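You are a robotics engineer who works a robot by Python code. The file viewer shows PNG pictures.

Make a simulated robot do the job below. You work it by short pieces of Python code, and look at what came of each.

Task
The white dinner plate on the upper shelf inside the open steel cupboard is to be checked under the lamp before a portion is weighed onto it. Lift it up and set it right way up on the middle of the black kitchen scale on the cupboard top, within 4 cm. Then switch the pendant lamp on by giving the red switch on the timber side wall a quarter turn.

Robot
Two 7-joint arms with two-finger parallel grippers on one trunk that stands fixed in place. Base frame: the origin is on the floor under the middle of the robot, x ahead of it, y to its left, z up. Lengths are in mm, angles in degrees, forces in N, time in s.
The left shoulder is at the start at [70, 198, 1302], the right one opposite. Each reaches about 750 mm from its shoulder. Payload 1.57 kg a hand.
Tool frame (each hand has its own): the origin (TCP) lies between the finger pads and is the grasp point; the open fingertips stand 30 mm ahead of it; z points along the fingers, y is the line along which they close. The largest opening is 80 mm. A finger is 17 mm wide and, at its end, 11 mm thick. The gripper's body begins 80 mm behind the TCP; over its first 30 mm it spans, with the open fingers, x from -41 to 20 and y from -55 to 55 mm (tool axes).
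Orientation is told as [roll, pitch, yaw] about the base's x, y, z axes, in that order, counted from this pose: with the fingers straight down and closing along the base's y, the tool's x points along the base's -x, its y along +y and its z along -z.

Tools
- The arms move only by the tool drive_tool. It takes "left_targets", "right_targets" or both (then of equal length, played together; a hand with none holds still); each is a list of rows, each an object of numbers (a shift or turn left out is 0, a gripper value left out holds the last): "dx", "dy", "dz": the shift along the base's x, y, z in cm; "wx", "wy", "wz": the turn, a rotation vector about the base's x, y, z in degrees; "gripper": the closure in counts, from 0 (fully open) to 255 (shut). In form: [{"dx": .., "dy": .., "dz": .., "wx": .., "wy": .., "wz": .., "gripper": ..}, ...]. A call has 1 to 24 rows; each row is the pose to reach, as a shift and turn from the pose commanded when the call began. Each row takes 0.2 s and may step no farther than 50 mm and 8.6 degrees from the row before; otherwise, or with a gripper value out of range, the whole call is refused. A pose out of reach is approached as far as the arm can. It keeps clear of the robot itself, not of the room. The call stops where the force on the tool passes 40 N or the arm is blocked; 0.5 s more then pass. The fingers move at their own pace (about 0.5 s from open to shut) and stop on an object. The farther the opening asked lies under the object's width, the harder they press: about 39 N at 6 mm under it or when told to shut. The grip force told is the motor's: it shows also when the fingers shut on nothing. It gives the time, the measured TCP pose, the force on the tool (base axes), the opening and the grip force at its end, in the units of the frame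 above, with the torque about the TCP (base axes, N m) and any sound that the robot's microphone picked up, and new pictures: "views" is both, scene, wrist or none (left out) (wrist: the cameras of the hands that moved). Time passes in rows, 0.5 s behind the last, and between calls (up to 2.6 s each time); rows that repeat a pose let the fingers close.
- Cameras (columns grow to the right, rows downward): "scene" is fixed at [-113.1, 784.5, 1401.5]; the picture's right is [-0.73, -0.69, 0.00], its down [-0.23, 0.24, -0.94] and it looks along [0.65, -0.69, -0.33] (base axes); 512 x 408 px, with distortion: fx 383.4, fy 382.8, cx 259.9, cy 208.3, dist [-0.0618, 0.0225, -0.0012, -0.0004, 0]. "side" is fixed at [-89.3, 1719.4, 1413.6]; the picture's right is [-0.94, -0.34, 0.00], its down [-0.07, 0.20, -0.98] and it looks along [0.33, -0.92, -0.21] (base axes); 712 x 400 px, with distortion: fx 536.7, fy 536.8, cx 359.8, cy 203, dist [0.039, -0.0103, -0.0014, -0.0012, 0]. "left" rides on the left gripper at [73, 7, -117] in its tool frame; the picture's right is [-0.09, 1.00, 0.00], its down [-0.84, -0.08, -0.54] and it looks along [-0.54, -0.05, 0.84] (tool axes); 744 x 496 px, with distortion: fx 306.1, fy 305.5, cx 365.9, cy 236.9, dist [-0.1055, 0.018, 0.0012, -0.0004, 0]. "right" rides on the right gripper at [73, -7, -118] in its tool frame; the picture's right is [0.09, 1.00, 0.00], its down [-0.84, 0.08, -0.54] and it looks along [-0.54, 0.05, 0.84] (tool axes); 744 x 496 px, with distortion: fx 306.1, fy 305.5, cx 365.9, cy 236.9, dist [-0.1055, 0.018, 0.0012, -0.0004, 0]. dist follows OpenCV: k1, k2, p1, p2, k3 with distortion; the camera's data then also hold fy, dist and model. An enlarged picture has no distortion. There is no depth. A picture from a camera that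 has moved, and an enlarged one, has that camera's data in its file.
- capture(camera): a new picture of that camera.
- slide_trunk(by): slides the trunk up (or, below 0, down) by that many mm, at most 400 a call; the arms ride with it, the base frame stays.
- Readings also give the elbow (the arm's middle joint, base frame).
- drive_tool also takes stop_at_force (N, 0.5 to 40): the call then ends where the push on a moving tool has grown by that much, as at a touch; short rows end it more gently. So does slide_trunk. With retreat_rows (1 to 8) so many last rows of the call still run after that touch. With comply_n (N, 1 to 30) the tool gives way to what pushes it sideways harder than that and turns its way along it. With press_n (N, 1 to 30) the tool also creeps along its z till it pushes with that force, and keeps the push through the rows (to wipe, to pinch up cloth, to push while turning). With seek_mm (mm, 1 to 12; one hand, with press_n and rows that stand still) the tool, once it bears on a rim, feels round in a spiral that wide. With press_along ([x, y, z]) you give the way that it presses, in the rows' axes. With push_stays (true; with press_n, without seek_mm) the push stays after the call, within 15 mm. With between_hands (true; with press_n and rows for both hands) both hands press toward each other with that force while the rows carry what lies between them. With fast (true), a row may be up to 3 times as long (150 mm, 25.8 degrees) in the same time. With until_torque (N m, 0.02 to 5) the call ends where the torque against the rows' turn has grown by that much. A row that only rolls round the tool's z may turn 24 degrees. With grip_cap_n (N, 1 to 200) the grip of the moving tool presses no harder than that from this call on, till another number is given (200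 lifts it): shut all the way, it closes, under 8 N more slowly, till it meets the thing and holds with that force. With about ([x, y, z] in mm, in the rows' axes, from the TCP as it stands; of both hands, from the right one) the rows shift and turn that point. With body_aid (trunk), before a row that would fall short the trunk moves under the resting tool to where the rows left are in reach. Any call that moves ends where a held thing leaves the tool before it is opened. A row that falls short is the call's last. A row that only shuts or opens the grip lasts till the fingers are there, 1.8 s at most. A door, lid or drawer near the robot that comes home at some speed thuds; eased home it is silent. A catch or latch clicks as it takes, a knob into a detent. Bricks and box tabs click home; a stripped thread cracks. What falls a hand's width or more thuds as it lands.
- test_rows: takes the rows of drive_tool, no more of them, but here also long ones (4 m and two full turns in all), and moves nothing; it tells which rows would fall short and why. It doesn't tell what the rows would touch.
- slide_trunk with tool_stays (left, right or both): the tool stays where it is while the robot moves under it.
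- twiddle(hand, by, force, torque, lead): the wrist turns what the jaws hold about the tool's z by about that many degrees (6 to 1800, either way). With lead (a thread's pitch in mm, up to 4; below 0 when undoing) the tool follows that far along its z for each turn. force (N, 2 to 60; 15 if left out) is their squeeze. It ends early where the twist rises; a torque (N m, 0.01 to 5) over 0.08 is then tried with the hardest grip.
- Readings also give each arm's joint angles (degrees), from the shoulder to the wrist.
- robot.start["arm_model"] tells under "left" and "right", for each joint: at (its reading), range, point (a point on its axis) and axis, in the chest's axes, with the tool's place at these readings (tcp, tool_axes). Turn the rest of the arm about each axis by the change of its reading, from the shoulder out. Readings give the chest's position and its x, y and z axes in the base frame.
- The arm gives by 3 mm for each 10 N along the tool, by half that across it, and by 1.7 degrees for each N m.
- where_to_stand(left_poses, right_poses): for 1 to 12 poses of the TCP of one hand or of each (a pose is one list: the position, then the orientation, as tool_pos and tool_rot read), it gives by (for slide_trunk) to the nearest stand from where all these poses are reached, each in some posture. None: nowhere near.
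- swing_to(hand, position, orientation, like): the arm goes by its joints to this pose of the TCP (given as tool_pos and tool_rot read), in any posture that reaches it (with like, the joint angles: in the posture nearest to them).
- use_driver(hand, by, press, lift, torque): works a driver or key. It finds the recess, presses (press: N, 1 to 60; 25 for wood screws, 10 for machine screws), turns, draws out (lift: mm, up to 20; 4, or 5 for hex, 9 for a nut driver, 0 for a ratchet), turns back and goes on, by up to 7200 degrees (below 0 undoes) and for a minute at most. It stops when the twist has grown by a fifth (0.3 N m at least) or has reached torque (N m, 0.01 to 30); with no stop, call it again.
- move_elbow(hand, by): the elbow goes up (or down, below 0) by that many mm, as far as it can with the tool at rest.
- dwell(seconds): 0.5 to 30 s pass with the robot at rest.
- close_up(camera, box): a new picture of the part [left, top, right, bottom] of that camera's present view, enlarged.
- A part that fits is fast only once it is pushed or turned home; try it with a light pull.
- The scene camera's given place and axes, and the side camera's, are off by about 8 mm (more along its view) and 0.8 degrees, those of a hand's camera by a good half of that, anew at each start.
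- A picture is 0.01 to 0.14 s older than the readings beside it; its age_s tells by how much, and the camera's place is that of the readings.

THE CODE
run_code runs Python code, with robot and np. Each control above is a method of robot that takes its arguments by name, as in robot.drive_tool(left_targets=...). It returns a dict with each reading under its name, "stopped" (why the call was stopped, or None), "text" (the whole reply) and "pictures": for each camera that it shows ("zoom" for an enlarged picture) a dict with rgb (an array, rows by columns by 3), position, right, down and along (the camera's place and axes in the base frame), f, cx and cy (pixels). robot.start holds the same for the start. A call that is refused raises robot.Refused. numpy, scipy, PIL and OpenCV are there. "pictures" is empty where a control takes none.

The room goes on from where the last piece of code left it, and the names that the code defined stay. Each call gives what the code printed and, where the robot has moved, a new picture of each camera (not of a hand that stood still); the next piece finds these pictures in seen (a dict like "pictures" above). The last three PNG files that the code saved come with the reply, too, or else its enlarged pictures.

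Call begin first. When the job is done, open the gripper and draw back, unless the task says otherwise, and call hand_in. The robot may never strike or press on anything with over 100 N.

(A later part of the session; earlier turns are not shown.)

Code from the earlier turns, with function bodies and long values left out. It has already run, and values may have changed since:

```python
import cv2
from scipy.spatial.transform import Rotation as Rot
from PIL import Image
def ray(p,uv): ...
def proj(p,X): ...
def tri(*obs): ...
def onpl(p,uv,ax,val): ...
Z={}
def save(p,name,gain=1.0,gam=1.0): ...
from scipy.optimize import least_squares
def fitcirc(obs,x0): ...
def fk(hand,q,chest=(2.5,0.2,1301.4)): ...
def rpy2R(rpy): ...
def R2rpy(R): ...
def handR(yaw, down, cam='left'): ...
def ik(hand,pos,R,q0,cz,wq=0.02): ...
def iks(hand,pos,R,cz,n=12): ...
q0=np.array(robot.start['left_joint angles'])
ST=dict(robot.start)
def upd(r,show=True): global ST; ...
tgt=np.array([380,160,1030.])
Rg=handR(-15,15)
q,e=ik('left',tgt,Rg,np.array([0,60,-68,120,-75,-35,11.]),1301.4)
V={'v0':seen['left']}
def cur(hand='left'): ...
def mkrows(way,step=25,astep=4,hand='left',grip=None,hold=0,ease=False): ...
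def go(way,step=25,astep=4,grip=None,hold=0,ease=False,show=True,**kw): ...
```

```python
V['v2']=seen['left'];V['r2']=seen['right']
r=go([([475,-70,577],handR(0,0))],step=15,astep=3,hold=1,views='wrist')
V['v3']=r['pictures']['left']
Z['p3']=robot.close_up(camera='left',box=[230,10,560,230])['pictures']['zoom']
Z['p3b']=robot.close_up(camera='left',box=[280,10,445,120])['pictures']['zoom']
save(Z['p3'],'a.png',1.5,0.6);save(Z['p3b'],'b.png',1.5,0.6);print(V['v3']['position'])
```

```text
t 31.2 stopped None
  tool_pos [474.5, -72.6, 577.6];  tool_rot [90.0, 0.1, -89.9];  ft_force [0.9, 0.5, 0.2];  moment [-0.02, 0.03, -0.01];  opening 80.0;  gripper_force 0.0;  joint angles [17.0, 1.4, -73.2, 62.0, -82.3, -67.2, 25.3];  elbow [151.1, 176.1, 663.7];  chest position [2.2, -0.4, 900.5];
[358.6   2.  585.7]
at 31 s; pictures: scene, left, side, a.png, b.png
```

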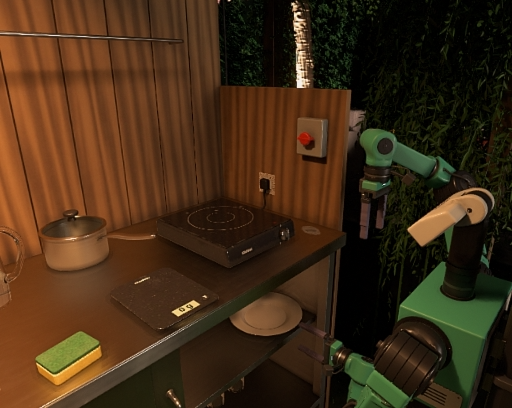

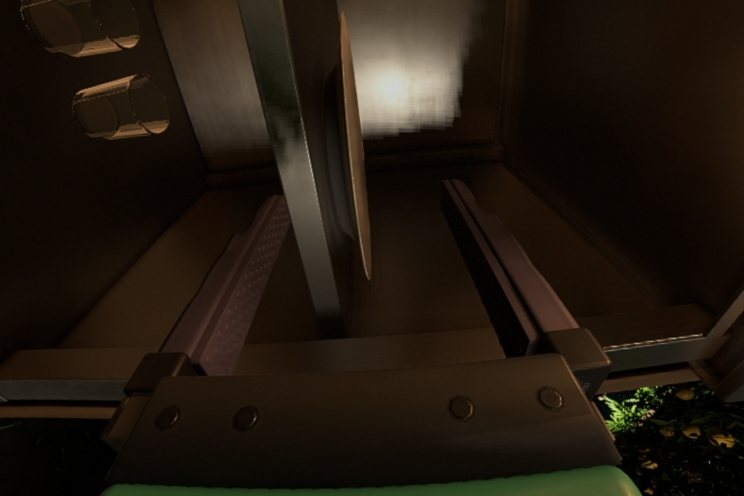

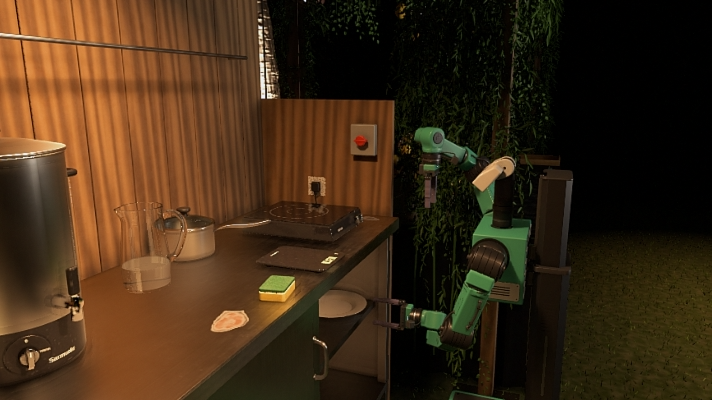

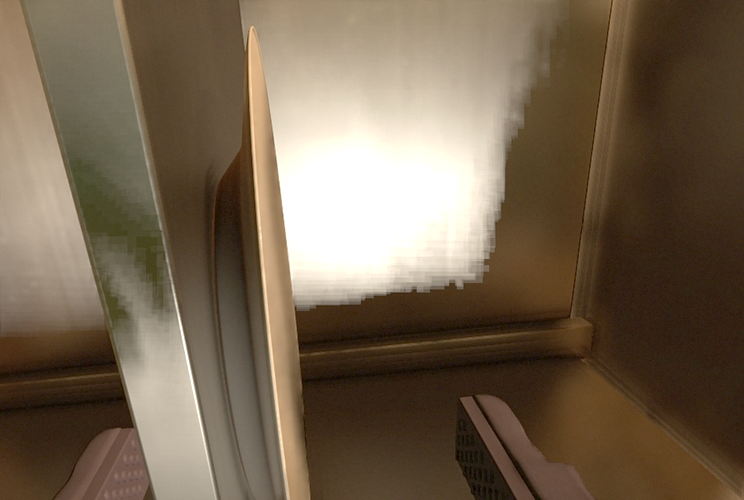

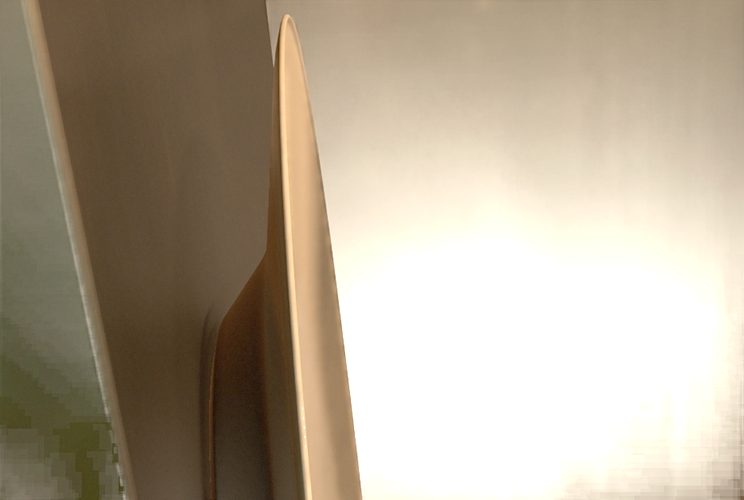

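```python
p1=[(338,54),(310,78),(290,130),(277,200),(273,270),(278,350),(292,415),(310,448),(330,458),(355,443),(378,395),(394,320),(399,240),(393,160),(378,100),(358,65)]
p2=[(307,67),(293,90),(283,140),(277,220),(277,300),(280,380),(288,470),(322,85),(335,140),(346,220),(353,320),(353,420)]
p3=[(252,27),(248,80),(250,150),(258,250),(270,370),(286,490),(262,70),(280,200),(296,310),(308,470)]
p3b=[(287,15),(282,80),(284,180),(291,300),(305,490),(305,80),(325,200),(345,350),(360,490)]
pr=[(90,335),(130,265),(200,207),(280,179),(350,171),(430,182),(520,220),(590,283),(622,345),(630,380)]
def circ(x,n=1500):
    a=np.linspace(0,2*np.pi,n);return np.c_[x[0]+x[3]*np.cos(a),x[1]+x[3]*np.sin(a),np.full(n,x[2])]
def dist2poly(P,pts):
    out=[]
    A=P[:-1];B=P[1:];D=B-A
    for uv in pts:
        t=np.clip(((uv-A)*D).sum(1)/((D*D).sum(1)+1e-12),0,1)
        out.append(np.linalg.norm(A+D*t[:,None]-uv,axis=1).min())
    return np.array(out)
def fitc(obs,x0):
    f=lambda x:np.concatenate([dist2poly(proj(p,circ(x)),np.array(pts,float))/p['f']*300 for p,pts in obs])
    s=least_squares(f,x0,diff_step=1e-4);return s.x,np.round(s.fun,1)
print(fitc([(Z['p1'],p1),(Z['p2'],p2),(Z['p3'],p3),(Z['p3b'],p3b)],[679,-81,578,135]))
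print(fitc([(Z['p1'],p1),(Z['p2'],p2),(Z['p3'],p3),(Z['p3b'],p3b),(Z['pr'],pr)],[679,-81,578,135]))
# shelf top front edge: line along y at (x,z)
ed=[(Z['p1'],[(78,0),(150,160),(295,498)]),(Z['p2'],[(140,0),(180,200),(242,498)]),(Z['p3'],[(120,0),(170,280),(215,498)]),(Z['pr'],[(128,136),(740,189)])]
def fl(x,ed):
    P=np.c_[np.full(50,x[0]),np.linspace(-260,300,50),np.full(50,x[1])]
    return np.concatenate([dist2poly(proj(p,P),np.array(pts,float))/p['f']*300 for p,pts in ed])
for e_ in (ed[:3],ed):
    s=least_squares(fl,[545,555],args=(e_,));print(s.x,s.fun)
```

```text
(array([ 682.6, -101.5,  568.4,  133.9]), array([0.5, 0.6, 0.8, 0.9, 1. , 1.1, 0.7, 0.4, 0.2, 1. , 1.1, 1. , 0.8, 0.4, 0.2, 0.8, 1.4, 0.7, 0.4, 0.4, 0.7, 0.5, 0.3, 1. , 1.4, 1. , 0.2, 0.4,
       1.5, 0.6, 1. , 0.5, 0. , 0.9, 1.3, 1.5, 0.6, 0.2, 1.8, 0.1, 0.2, 0.4, 0.4, 0.7, 0.7, 0.6, 0.8]))
(array([ 684.4, -101.6,  568.2,  134. ]), array([1. , 0.7, 0.8, 0.7, 0.8, 0.7, 0.2, 0.3, 0.9, 1.3, 1.1, 1. , 0.7, 0.2, 0.5, 1.3, 1.3, 0.6, 0.2, 0.2, 0.5, 0.3, 0.6, 1.1, 1.5, 1. , 0.2, 0.5,
       1.9, 0.5, 0.9, 0.4, 0. , 0.9, 1.2, 1.4, 0.6, 0.3, 2.3, 0.2, 0.3, 0.5, 0.4, 0.6, 0.6, 0.5, 0.7, 0.1, 0.3, 0.1, 0.6, 0.6, 1. , 1. , 0.9, 0.8,
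       0.7]))
[555.8 542.2] [0.8 0.4 0.5 0.6 0.2 0.3 1.3 1.4 0.6]
[556.6 541.9] [1.  0.2 0.3 0.5 0.3 0.3 1.5 1.2 0.5 0.3 0.6]
at 31 s; pictures: none, as the robot has not moved
```

```python
r=upd(robot.slide_trunk(by=-50,tool_stays='left'))
r=go([([490,-100,556],handR(0,0))],step=12,astep=3,hold=2,views='wrist')
V['v4']=r['pictures']['left'];POSE4=cur()
Z['p4']=robot.close_up(camera='left',box=[230,0,560,220])['pictures']['zoom']
Z['p4b']=robot.close_up(camera='left',box=[270,0,450,120])['pictures']['zoom']
Z['f4']=robot.close_up(camera='left',box=[230,130,520,323])['pictures']['zoom']
save(Z['p4'],'a.png',1.5,0.6);save(Z['p4b'],'b.png',1.5,0.6);print(V['v4']['position'])
im=np.clip(255*((Z['f4']['rgb']/255.*1.8)**0.55),0,255).astype(np.uint8).copy()
p,R=POSE4
for y in (-40,40):
    for x in (-8.5,8.5):
        uv=proj(Z['f4'],p+R@np.array([x,y,30]))[0];print(x,y,uv);cv2.circle(im,tuple(int(round(a)) for a in uv),2,(0,255,0),-1)
Image.fromarray(im).save('c.png')
```

```text
t 32.6 stopped None
  tool_pos [476.6, -71.3, 577.8];  tool_rot [89.8, 0.0, -90.1];  ft_force [0.4, -0.5, 1.5];  moment [0.01, 0.0, 0.03];  opening 80.0;  gripper_force 0.1;  joint angles [16.1, 4.1, -71.0, 75.2, -78.4, -66.9, 13.8];  elbow [146.1, 191.7, 614.8];  chest position [1.8, -0.4, 851.2];
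t 33.9 stopped None
  tool_pos [489.5, -100.5, 557.3];  tool_rot [90.1, 0.2, -89.9];  ft_force [-1.0, -0.7, -0.6];  moment [-0.03, -0.01, 0.01];  opening 80.0;  gripper_force 0.1;  joint angles [19.7, -4.3, -72.1, 59.7, -80.2, -66.7, 20.8];  elbow [162.7, 154.4, 621.8];  chest position [1.8, -0.5, 851.3];
[374.  -28.1 563. ]
-8.5 -40 [177. 245.]
8.5 -40 [160.  175.5]
-8.5 40 [539.3 216.7]
8.5 40 [543.2 143.7]
at 34 s; pictures: scene, right, left, side, a.png, b.png, c.png
```

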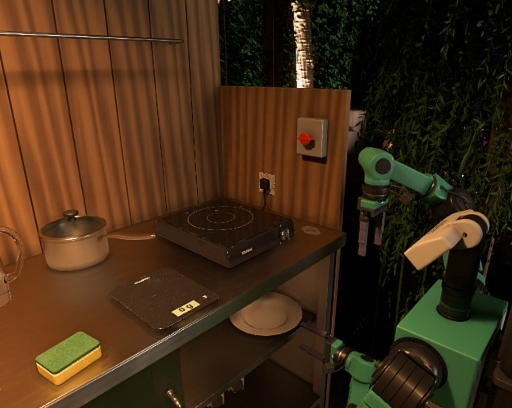

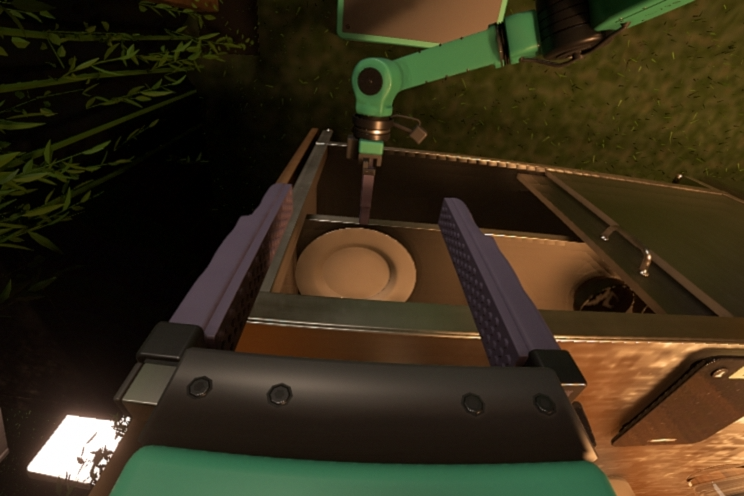

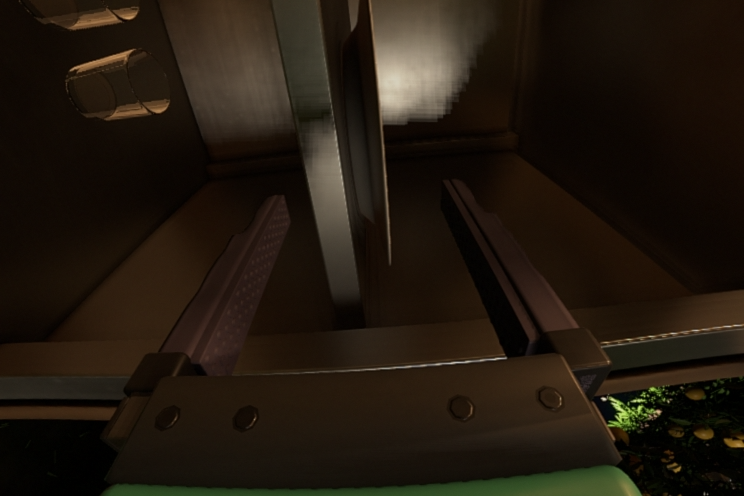

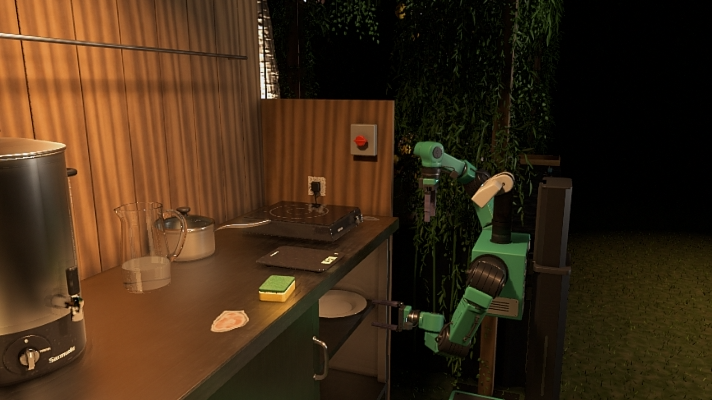

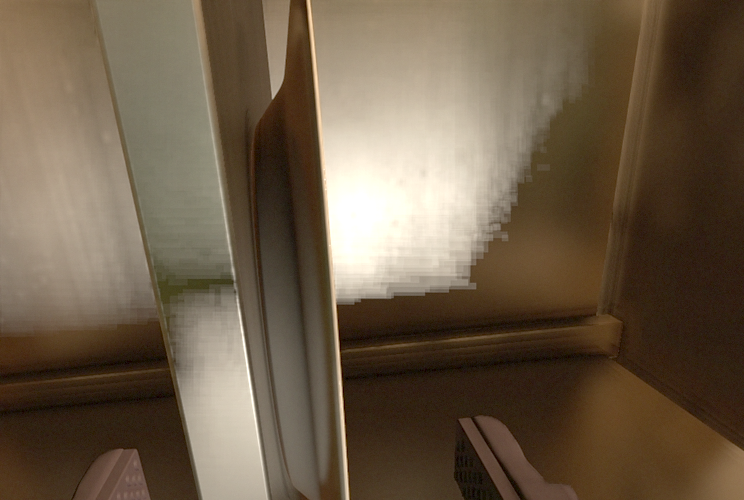

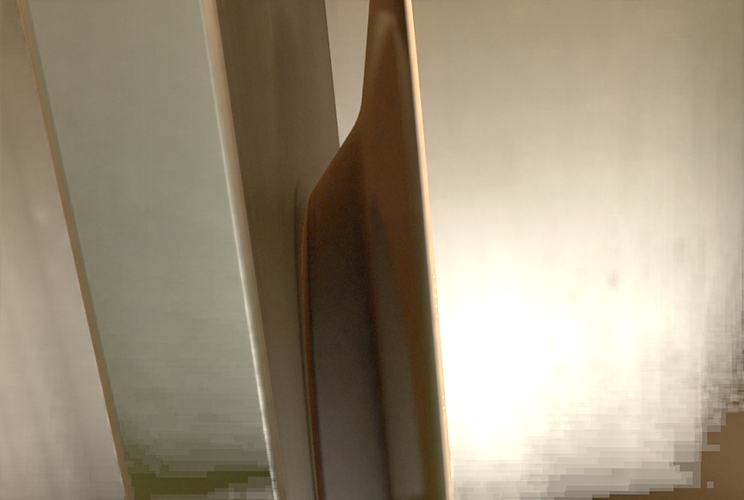

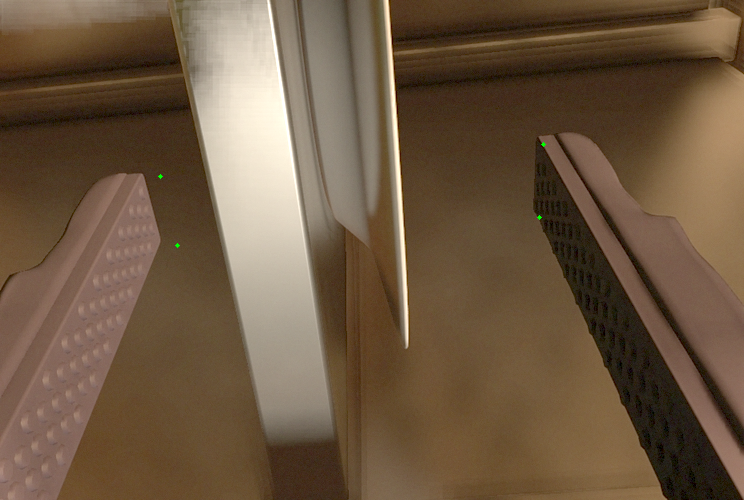

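```python
def corr(p,c,base):
    # c: 3 shift + 3 rot (deg) in the frame of the full camera 'base'
    B=np.stack([base['right'],base['down'],base['along']],1)
    Rc=Rot.from_rotvec(B@np.radians(c[3:6])).as_matrix()
    q=dict(p);q['position']=np.array(p['position'])+B@c[:3]
    for k in ('right','down','along'): q[k]=Rc@np.array(p[k])
    return q
f4r=[(386,10),(394,130),(402,250),(407,346)]
p4r=[(309,10),(321,130),(333,280),(346,490)]
obsC=[(Z['p1'],V['v1'],p1),(Z['p2'],V['v2'],p2),(Z['p3'],V['v3'],p3),(Z['p3b'],V['v3'],p3b),(Z['f4'],V['v4'],f4r),(Z['p4'],V['v4'],p4r)]
obsE=[(Z['p1'],V['v1'],ed[0][1]),(Z['p2'],V['v2'],ed[1][1]),(Z['p3'],V['v3'],ed[2][1]),(Z['p4'],V['v4'],[(197,0),(235,280),(268,498)]),(Z['f4'],V['v4'],[(271,0),(300,200),(335,440)])]
ft=np.array([(160,241),(142,174),(534,212),(538,136)],float)
def resB(x):
    c=x[:6];out=[c[:3]/3*0.5,c[3:]/0.4*0.5]
    for p,b,pts in obsC: out.append(dist2poly(proj(corr(p,c,b),circ(x[6:10],700)),np.array(pts,float))/p['f']*300)
    P=np.c_[np.full(20,x[10]),np.linspace(-260,300,20),np.full(20,x[11])]
    for p,b,pts in obsE: out.append(dist2poly(proj(corr(p,c,b),P),np.array(pts,float))/p['f']*300)
    pp,R=POSE4
    F=np.array([pp+R@np.array([a,s*x[12],30]) for s in(-1,1) for a in(-8.5,8.5)])
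    out.append((proj(corr(Z['f4'],c,V['v4']),F)-ft).ravel()/Z['f4']['f']*300)
    return np.concatenate(out)
s=least_squares(resB,[0.1,0.1,0.1,0.1,0.1,0.1,683,-101,568,134,556,542,41],x_scale=[1,1,1,.2,.2,.2]+[1]*7)
XB=s.x;CC=XB[:6];print(np.round(XB,2).tolist(),np.sqrt(np.mean(s.fun**2)))
def prof(p,b,pts):
    for uv in pts:
        o,v=ray(corr(p,CC,b),uv);c=XB[6:8]
        t=((c-o[:2])@v[:2])/(v[:2]@v[:2]);X=o+t*v
        print(uv,'r %.1f z %.1f'%(np.linalg.norm(X[:2]-c),X[2]))
prof(Z['f4'],V['v4'],[(407,347),(404,344),(386,290),(371,250),(352,232),(334,217)])
prof(Z['p4b'],V['v4'],[(369,0),(362,105),(340,148),(310,195)])
prof(Z['p3b'],V['v3'],[(287,15),(276,60),(266,250),(220,322)])
```

```text
[2.57, 2.85, 1.38, 0.72, -0.07, 0.18, 686.17, -100.49, 570.7, 134.14, 558.74, 543.87, 41.08] 0.6163349244179235
(407, 347) r 135.0 z 571.2
(404, 344) r 133.7 z 570.1
(386, 290) r 112.2 z 565.0
(371, 250) r 95.8 z 560.3
(352, 232) r 87.8 z 553.1
(334, 217) r 81.1 z 546.2
(369, 0) r 112.7 z 564.1
(362, 105) r 95.3 z 560.6
(340, 148) r 88.1 z 554.7
(310, 195) r 79.9 z 546.6
(287, 15) r 135.2 z 571.0
(276, 60) r 128.1 z 567.5
(266, 250) r 94.0 z 559.2
(220, 322) r 80.4 z 545.7
at 34 s; pictures: none, as the robot has not moved
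```

```python
pp,R=POSE4;cp=corr(Z['f4'],CC,V['v4'])
for uv in [(540,135),(572,133),(592,142),(612,170),(632,202),(648,214),(672,217),(700,262),(744,303)]:
    o,v=ray(cp,uv);o=R.T@(o-pp);v=R.T@v;print(uv,o+v*(8.5-o[0])/v[0])
Rg=handR(0,13);zt=Rg[:,2];yt=Rg[:,1]
PC=np.array([686.2,-100.5])
under=np.array([PC[0]-98,PC[1],560.8])   # underside point where the tip will end
OPEN=17.
G=under-30*zt+(OPEN/2-2.5)*yt
pre=G-55*zt
print(G,pre)
r=go([(pre,Rg)],step=8,astep=2,grip=int(round(255*(1-OPEN/80))),hold=3,views='wrist')
V['v5']=r['pictures']['left']
Z['f5']=robot.close_up(camera='left',box=[270,100,480,240])['pictures']['zoom']
save(Z['f5'],'a.png',1.8,0.55)
```

```text
(540, 135) [ 8.5 41.8 31.1]
(572, 133) [ 8.5 48.2 30.7]
(592, 142) [ 8.5 50.7 25.2]
(612, 170) [ 8.5 50.7 11.7]
(632, 202) [ 8.5 50.2 -1.3]
(648, 214) [ 8.5 51.3 -5.9]
(672, 217) [ 8.5 54.6 -7.6]
(700, 262) [  8.5  53.6 -21.5]
(744, 303) [  8.5  55.1 -32.4]
[ 560.3 -100.5  573.4] [ 506.7 -100.5  585.8]
t 36.0 stopped None
  tool_pos [507.2, -99.0, 583.9];  tool_rot [77.1, 0.0, -90.1];  ft_force [1.1, -0.6, -0.1];  moment [0.0, 0.01, 0.03];  opening 17.0;  gripper_force 0.0;  joint angles [18.5, -5.3, -65.9, 73.6, -62.8, -63.8, -2.0];  elbow [159.8, 149.4, 623.0];  chest position [1.8, -0.5, 851.6];
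at 36 s; pictures: scene, left, side, a.png
```

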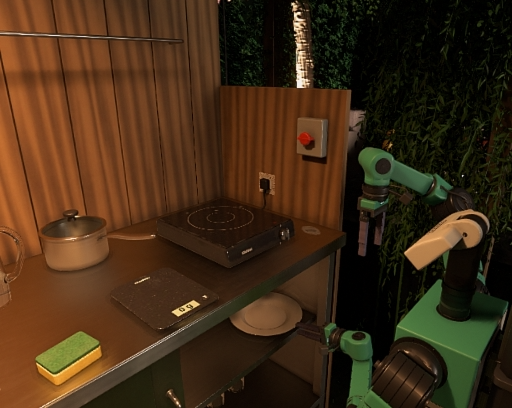

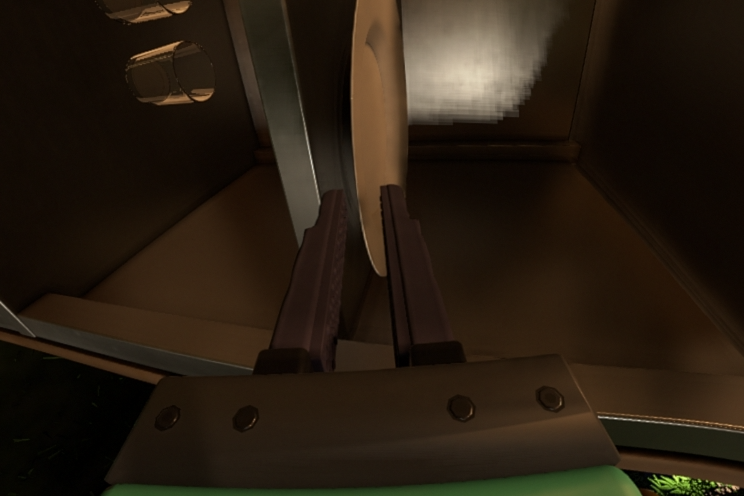

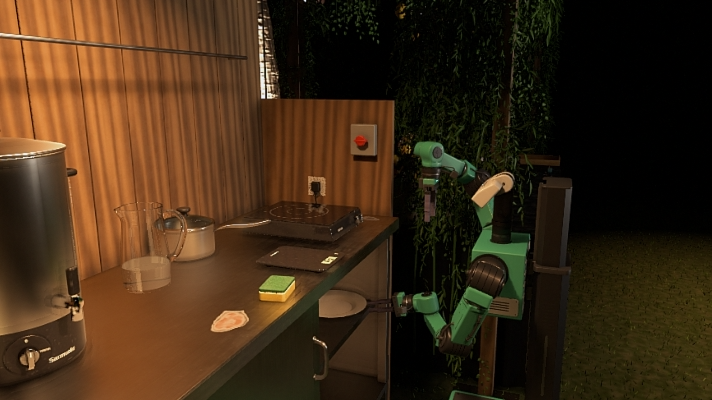

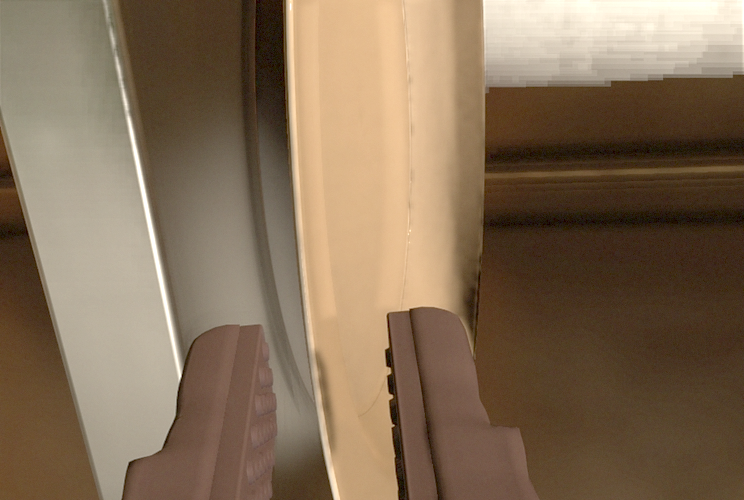

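```python
cp=corr(Z['f5'],CC,V['v5'])
print(dist2poly(proj(cp,circ(XB[6:10])),np.array([(288,50),(294,200),(310,350),(333,495)],float)))
print('rim front',proj(cp,[PC[0]-134.5,PC[1],570.5]))
p,R=cur();print('rim in tool',R.T@(np.array([PC[0]-134.5,PC[1],570.5])-p))
def rel(d,n=None,w=(0,0,0),hold=0,grip=None,show=True,**kw):
    d=np.array(d,float);w=np.array(w,float)
    if n is None: n=max(1,int(np.ceil(np.linalg.norm(d)/10)))
    rows=[dict(dx=float(d[0]/10*i/n),dy=float(d[1]/10*i/n),dz=float(d[2]/10*i/n),wx=float(w[0]*i/n),wy=float(w[1]*i/n),wz=float(w[2]*i/n)) for i in range(1,n+1)]
    if grip is not None:
        for r_ in rows: r_['gripper']=grip
    return upd(robot.drive_tool(left_targets=rows+[rows[-1]]*hold,**kw),show)
r=rel(30*zt+np.array([0,-1,1.0]),n=10,hold=2,stop_at_force=4,views='wrist')
V['v6']=r['pictures']['left']
Z['f6']=robot.close_up(camera='left',box=[290,130,455,240])['pictures']['zoom']
save(Z['f6'],'a.png',1.8,0.55)
```

```text
[8.9 6.2 5.9 1.7]
rim front [[297.9 316.8]]
rim in tool [-1.4 -3.1 46.4]
t 38.6 stopped None
  tool_pos [535.4, -101.3, 579.0];  tool_rot [77.1, -0.1, -90.1];  ft_force [-0.8, -0.3, 0.2];  moment [0.01, 0.03, 0.0];  opening 17.0;  gripper_force 0.1;  joint angles [23.5, -6.7, -65.6, 66.5, -60.4, -61.1, 1.1];  elbow [176.7, 142.5, 628.8];  chest position [1.9, -0.6, 851.3];
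at 39 s; pictures: scene, left, side, a.png
```

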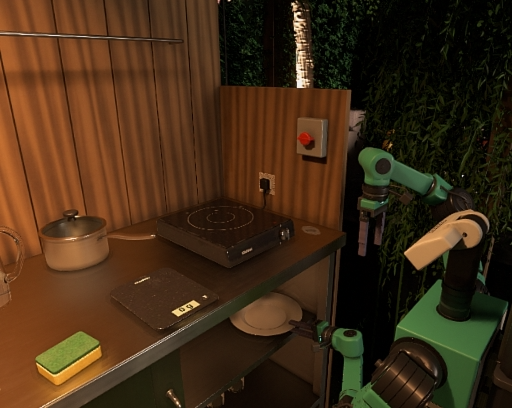

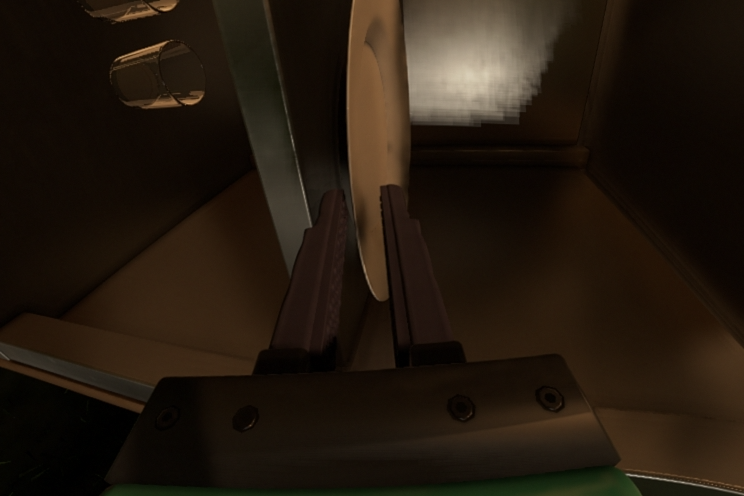

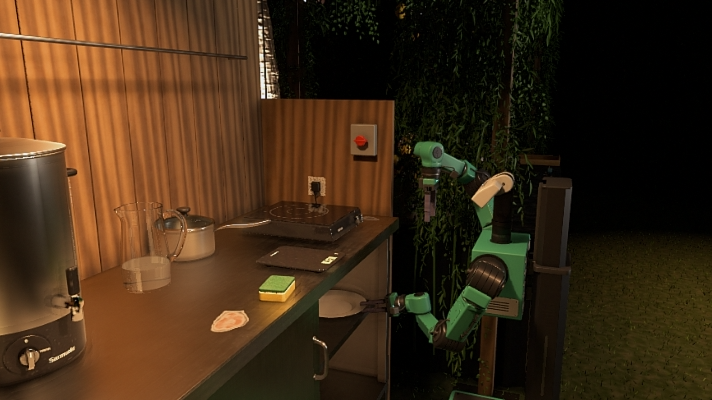

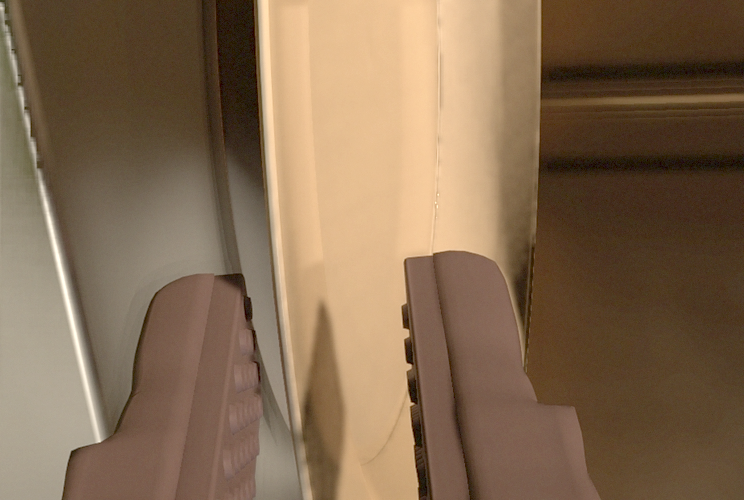

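```python
r=rel(26*zt+np.array([0,0.5,-0.5]),n=13,hold=2,stop_at_force=3,views='wrist')
V['v7']=r['pictures']['left']
Z['f7']=robot.close_up(camera='left',box=[270,150,495,300])['pictures']['zoom']
Z['r7']=robot.close_up(camera='right',box=[285,190,435,290])['pictures']['zoom']
save(Z['f7'],'a.png',1.8,0.55);save(Z['r7'],'b.png',1.5,0.65)
```

```text
t 41.8 stopped None
  tool_pos [560.6, -100.3, 572.2];  tool_rot [77.1, -0.1, -90.1];  ft_force [-0.3, -0.2, -0.3];  moment [0.0, -0.01, 0.01];  opening 17.0;  gripper_force 0.1;  joint angles [29.2, -7.3, -68.1, 59.6, -56.7, -59.4, 5.5];  elbow [197.6, 139.8, 645.5];  chest position [1.5, -1.0, 851.2];
at 42 s; pictures: scene, left, side, a.png, b.png
```

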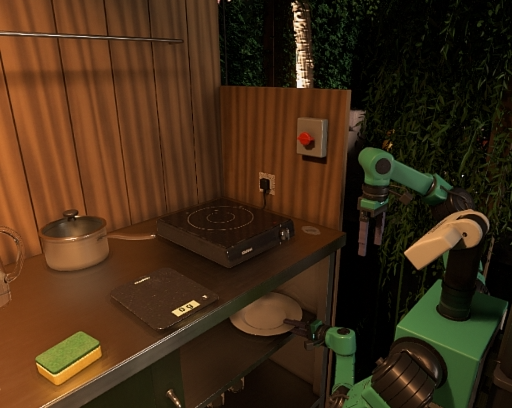

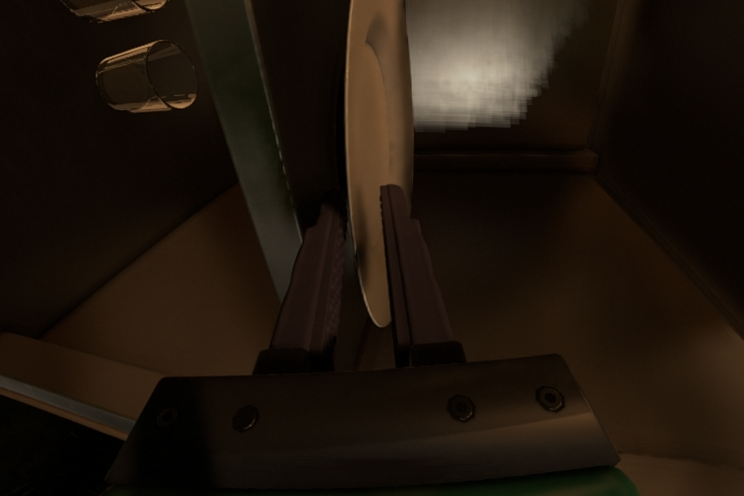

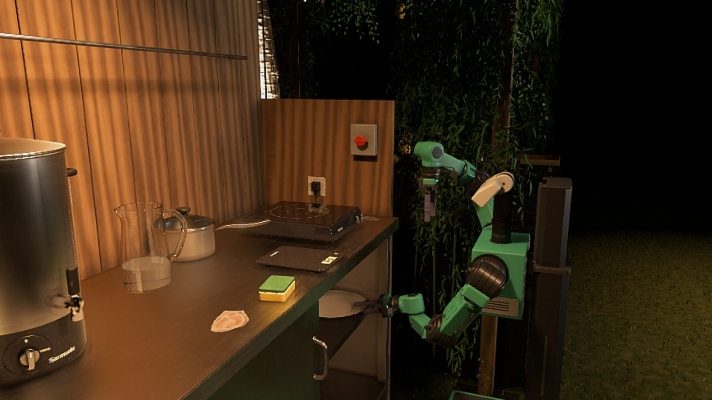

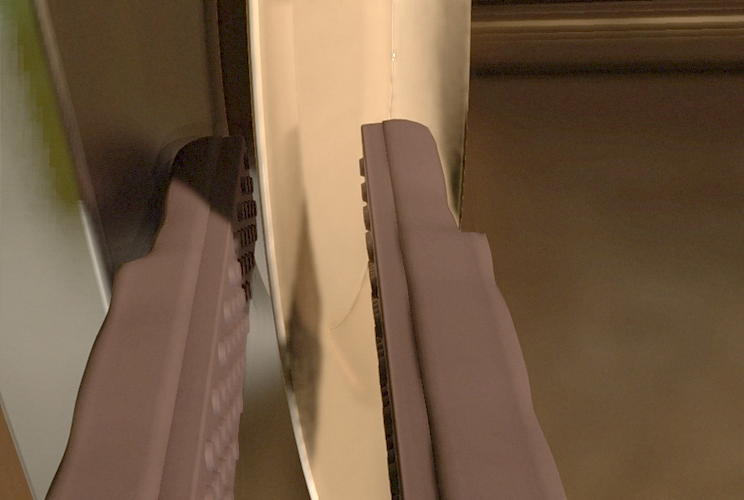

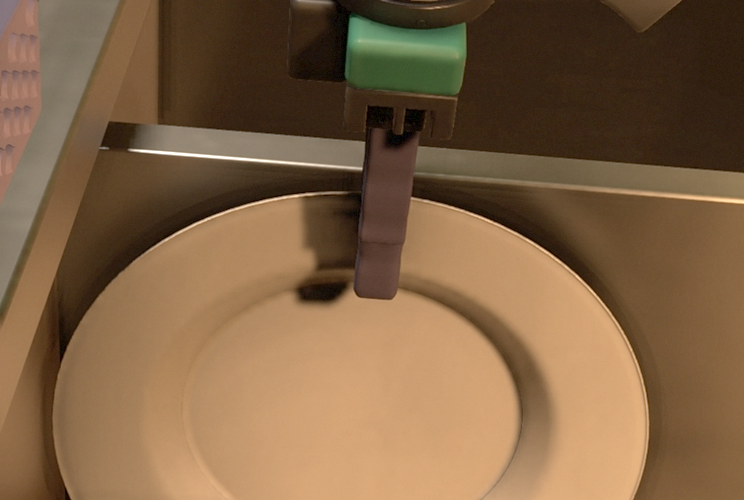

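```python
pts=[(54,410),(75,330),(130,265),(220,212),(320,192),(450,207),(550,256),(620,330),(648,420),(638,490),(66,490)]
P=np.array([onpl(Z['r7'],uv,2,571) for uv in pts])
s=least_squares(lambda x:np.linalg.norm(P[:,:2]-x[:2],axis=1)-x[2],[680,-100,134]);print(s.x,s.fun)
p,R=cur();tip=p+R@np.array([0,9,30]);print(tip,onpl(Z['r7'],(375,298),2,tip[2]))
g0=int(round(255*(1-OPEN/80)))
rows=[dict(dz=-0.05*min(i+1,3),gripper=g) for i,g in enumerate([215,228,240,255,255,255,255])]
r=upd(robot.drive_tool(left_targets=rows,views='wrist'));print(r['text'][-300:])
Z['f8']=robot.close_up(camera='left',box=[270,150,495,300])['pictures']['zoom']
save(Z['f8'],'a.png',1.8,0.55)
```

```text
[ 685.2 -102.7  133.7] [-0.8 -0.  -0.2  0.8  0.6 -0.  -0.7 -0.5 -0.1  0.7  0.4]
[ 591.9 -100.4  574.3] [600.4 -98.8 574.3]
t 44.4 stopped None
  tool_pos [560.8, -100.1, 571.5];  tool_rot [76.9, -0.1, -90.2];  ft_force [0.7, 0.6, -0.1];  moment [0.07, 0.16, -0.06];  opening 3.7;  gripper_force 39.6;  joint angles [29.2, -7.4, -68.0, 59.6, -56.6, -59.3, 5.4];  elbow [197.6, 139.8, 645.5];  chest position [1.9, -1.2, 851.2];
, 36.3, -111.1, 83.2, -41.1, 115.3, -131.6]
right_elbow: [174.3, -323.0, 1042.8]
left joints allow a turn about the tool's z of: [220.0, -20.0]
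trunk travel left (down, up): [-425.0, 515.0]
chest position: [1.9, -1.2, 851.2]
chest axes: [[1.0, 0.0, -0.0026], [0.0, 1.0, 0.001], [0.0026, -0.001, 1.0]]
at 44 s; pictures: scene, left, side, a.png
```

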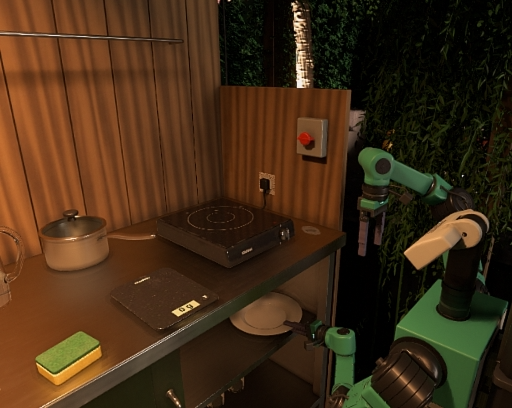

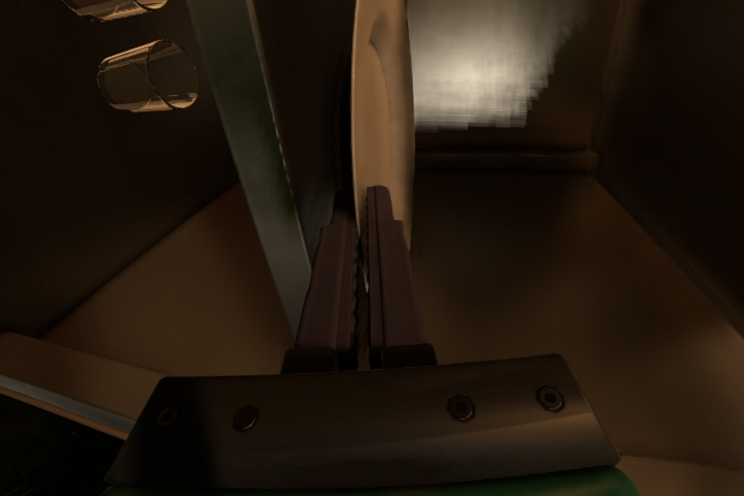

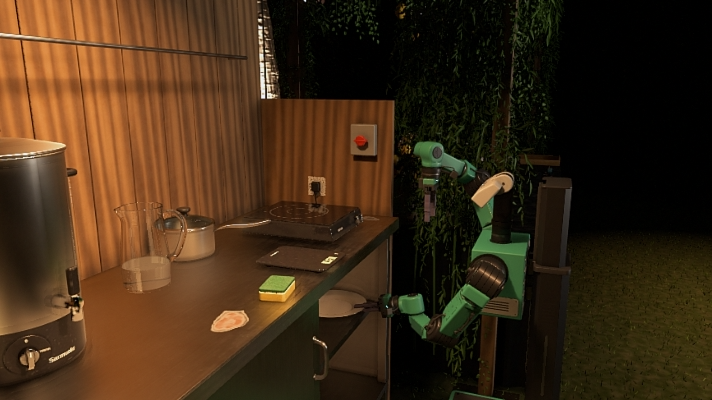

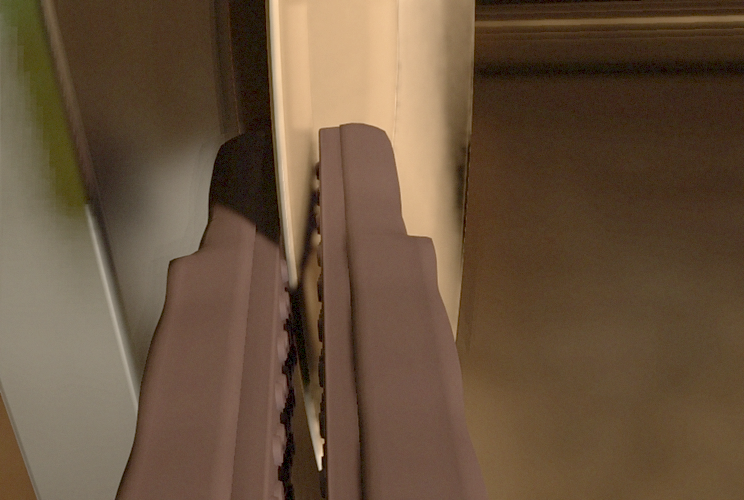

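```python
V['v8']=r['pictures']['left'];POSE8=cur()
r=rel([0,2,25],n=10,hold=3,views='wrist')
V['v9']=r['pictures']['left'];POSE9=cur()
Z['f9']=robot.close_up(camera='left',box=[270,150,495,300])['pictures']['zoom']
Z['g9']=robot.close_up(camera='left',box=[200,0,560,240])['pictures']['zoom']
save(Z['f9'],'a.png',1.8,0.55);save(Z['g9'],'b.png',1.8,0.55)
```

```text
t 47.1 stopped None
  tool_pos [561.3, -97.6, 596.6];  tool_rot [76.4, -0.2, -90.1];  ft_force [0.2, -0.3, -6.8];  moment [0.02, 0.71, 0.02];  opening 3.7;  gripper_force 39.0;  joint angles [28.8, -6.8, -66.0, 65.8, -54.0, -61.0, -1.3];  elbow [197.3, 143.3, 642.2];  chest position [3.4, -1.7, 850.9];
at 47 s; pictures: scene, left, side, a.png, b.png
```

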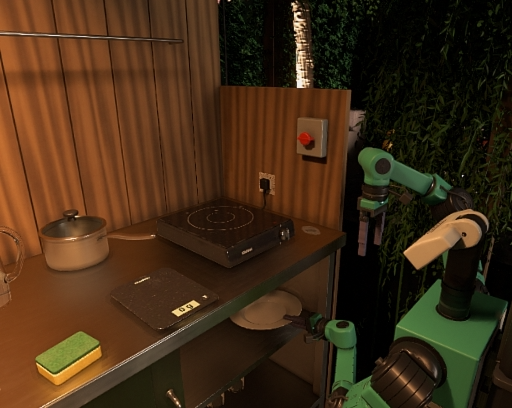

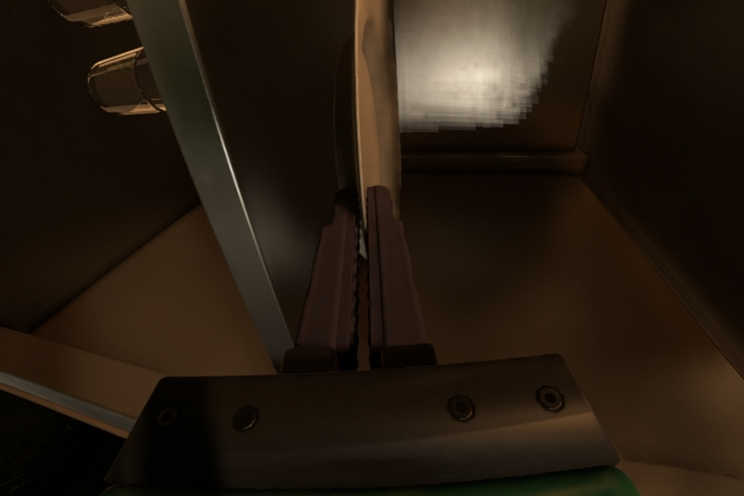

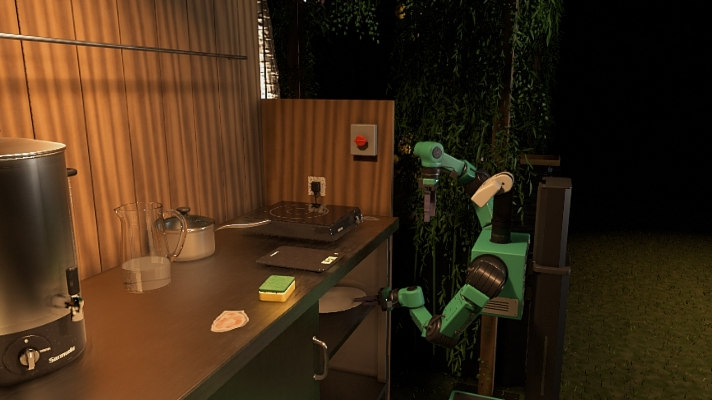

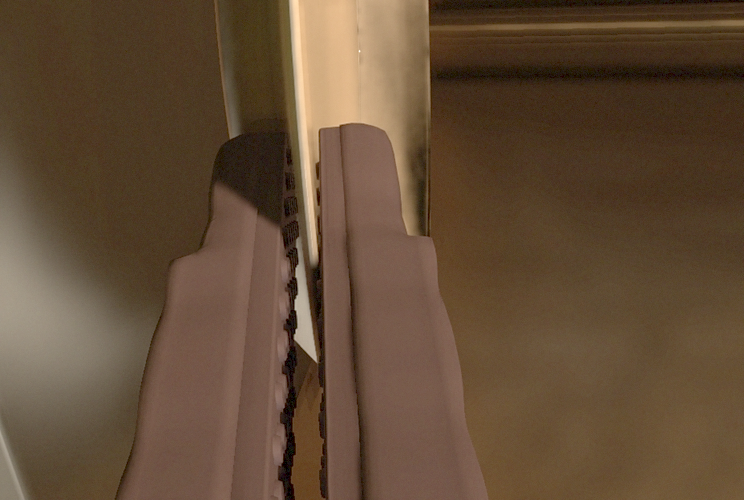

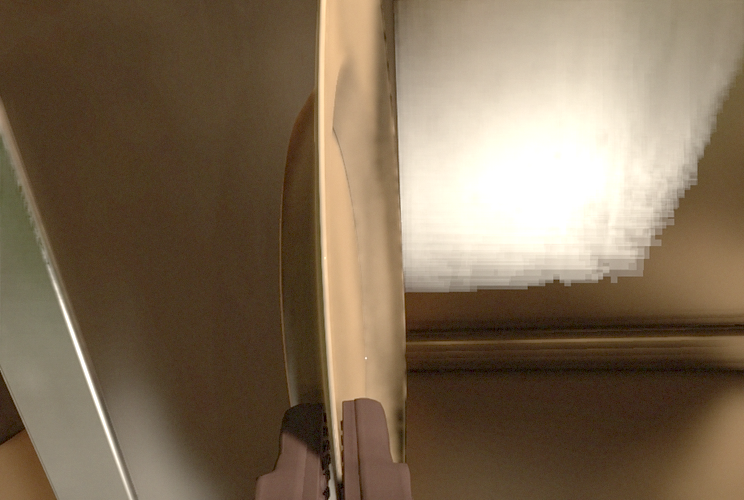

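```python
def edges(p,rows=(30,80,130,170)):
    a=p['rgb'].astype(float).sum(2);out=[]
    for y in rows:
        l=a[y-2:y+3,330:420].mean(0);d=np.diff(l);out.append(330+int(np.argmax(d[:45])))
    return out
r=rel([0,0,15],n=6,hold=3,views='wrist')
Z['g10']=robot.close_up(camera='left',box=[200,0,560,240])['pictures']['zoom']
r=upd(robot.dwell(seconds=3))
Z['g11']=robot.close_up(camera='left',box=[200,0,560,240])['pictures']['zoom'];V['v11']=robot.capture(camera='left')['pictures']['left'];POSE11=cur()
im=np.concatenate([Z[k]['rgb'][:,250:450] for k in('g9','g10','g11')],1)
save(cv2.resize(im,None,fx=1.6,fy=1.6,interpolation=cv2.INTER_CUBIC),'a.png',1.8,0.55)
```

```text
t 49.0 stopped None
  tool_pos [562.3, -98.3, 609.5];  tool_rot [76.7, -0.5, -90.1];  ft_force [-0.3, 1.1, -5.9];  moment [0.02, 0.77, -0.03];  opening 3.7;  gripper_force 39.0;  joint angles [29.1, -6.8, -65.3, 67.9, -53.3, -61.7, -3.3];  elbow [198.6, 144.5, 644.6];  chest position [3.4, -1.7, 850.9];
t 52.0 stopped None
  tool_pos [562.2, -98.3, 609.4];  tool_rot [76.7, -0.5, -90.1];  ft_force [0.8, -0.5, -6.4];  moment [0.03, 0.72, -0.02];  opening 3.7;  gripper_force 39.1;  joint angles [29.0, -6.8, -65.3, 67.9, -53.3, -61.7, -3.3];  elbow [198.6, 144.5, 644.6];  chest position [3.4, -1.7, 850.9];
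at 52 s; pictures: scene, left, side, a.png
```

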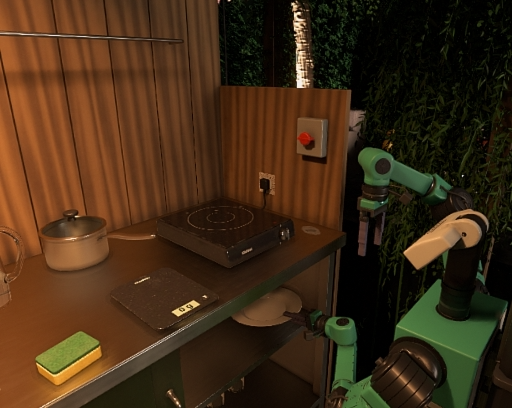

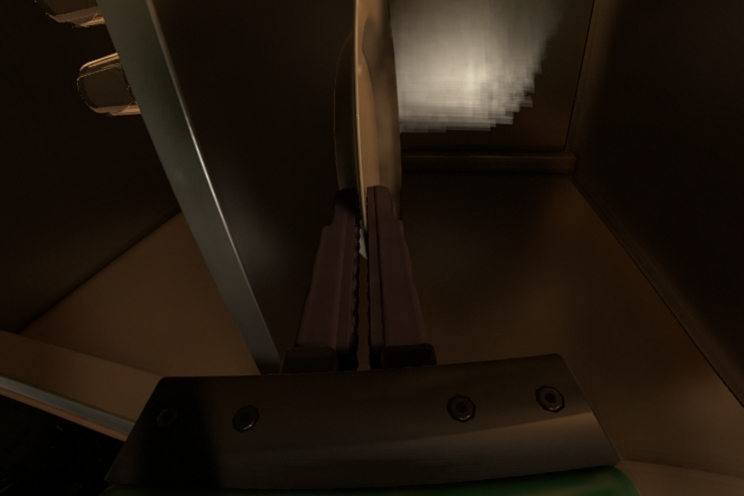

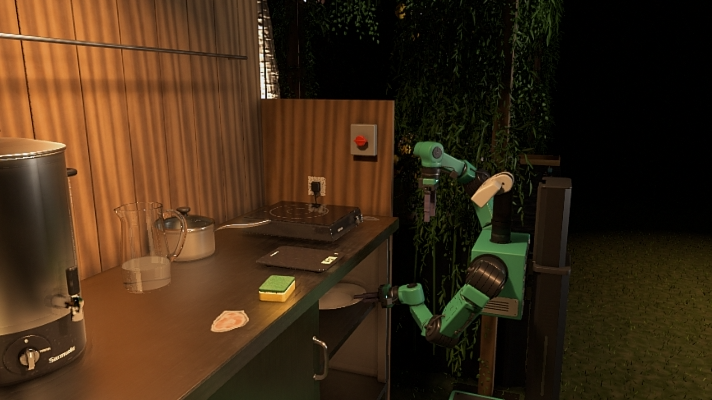

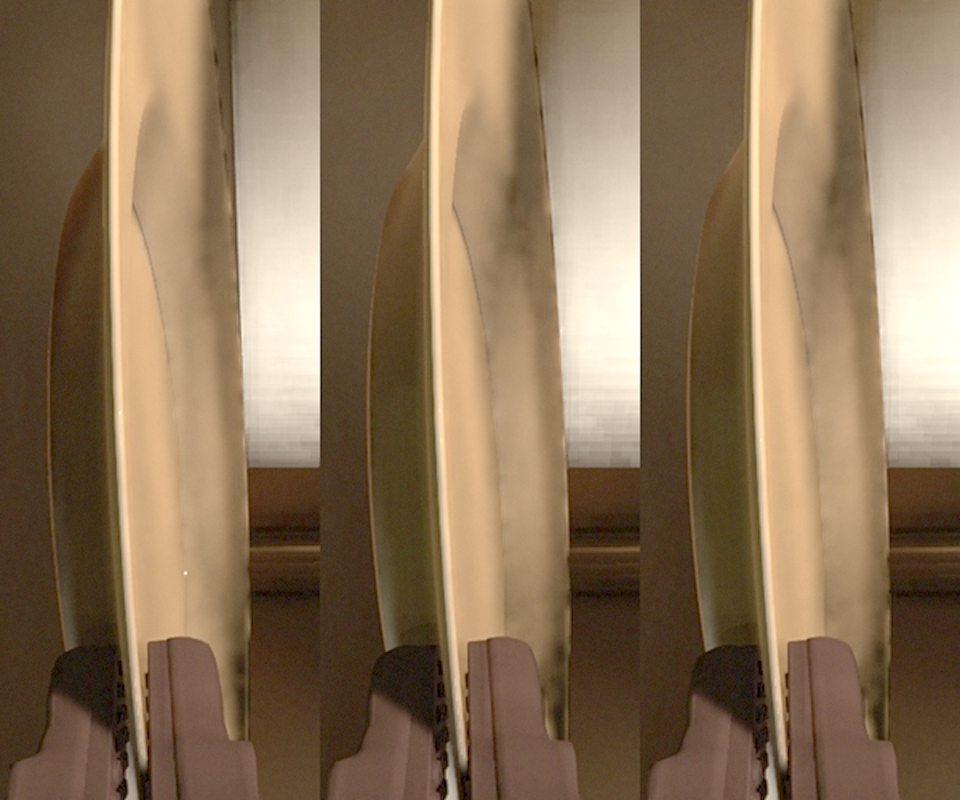

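```python
pts=np.array([(756,20),(753,200),(758,420),(768,620),(780,760),(847,10),(868,200),(882,420),(888,600),(888,720)],float)
pts=np.c_[250+(pts[:,0]-640)/1.6,pts[:,1]/1.6]
cp=corr(Z['g11'],CC,V['v11']);p,R=POSE11
def tcirc(x,n=800,r=134.3):
    a=np.linspace(0,2*np.pi,n);Rt=Rot.from_euler('xy',x[3:5],degrees=True).as_matrix()
    return x[:3]+np.c_[r*np.cos(a),r*np.sin(a),0*a]@Rt.T
f=lambda x:np.r_[dist2poly(proj(cp,tcirc(x)),pts),(x[0]-(p[0]+125))/1,(x[1]-p[1])/1]
s=least_squares(f,[p[0]+125,p[1],600,0,4]);print(np.round(s.x,2).tolist(),s.fun)
PLc=R.T@(s.x[:3]-p);PLn=R.T@Rot.from_euler('xy',s.x[3:5],degrees=True).as_matrix()[:,2];print(PLc,np.round(PLn,3).tolist())
DN=9
way=[([555,-20,640],handR(-5,DN)),([450,20,650],handR(-15,DN)),([330,80,650],handR(-35,DN)),([250,170,650],handR(-60,DN))]
for pos,Rw in way: print(pos,np.array(pos)+Rw@PLc)
rows=mkrows(way,step=30,astep=6);print(len(rows));print(robot.test_rows(left_targets=rows)['text'])
```

```text
[687.27, -100.29, 602.71, -0.6, 5.07] [ 1.4  0.7  0.2  0.9  1.2  2.   0.3  0.4  1.   0.8  0.1 -2. ]
[ -1.7  22.2 123.3] [0.002, 0.99, -0.143]
[555, -20, 640] [679.6 -32.6 642.7]
[450, 20, 650] [570.5 -14.1 652.7]
[330, 80, 650] [431.6   6.8 652.7]
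[250, 170, 650] [311.1  60.7 652.7]
17
every row is in reach
at 52 s; pictures: scene, side
```

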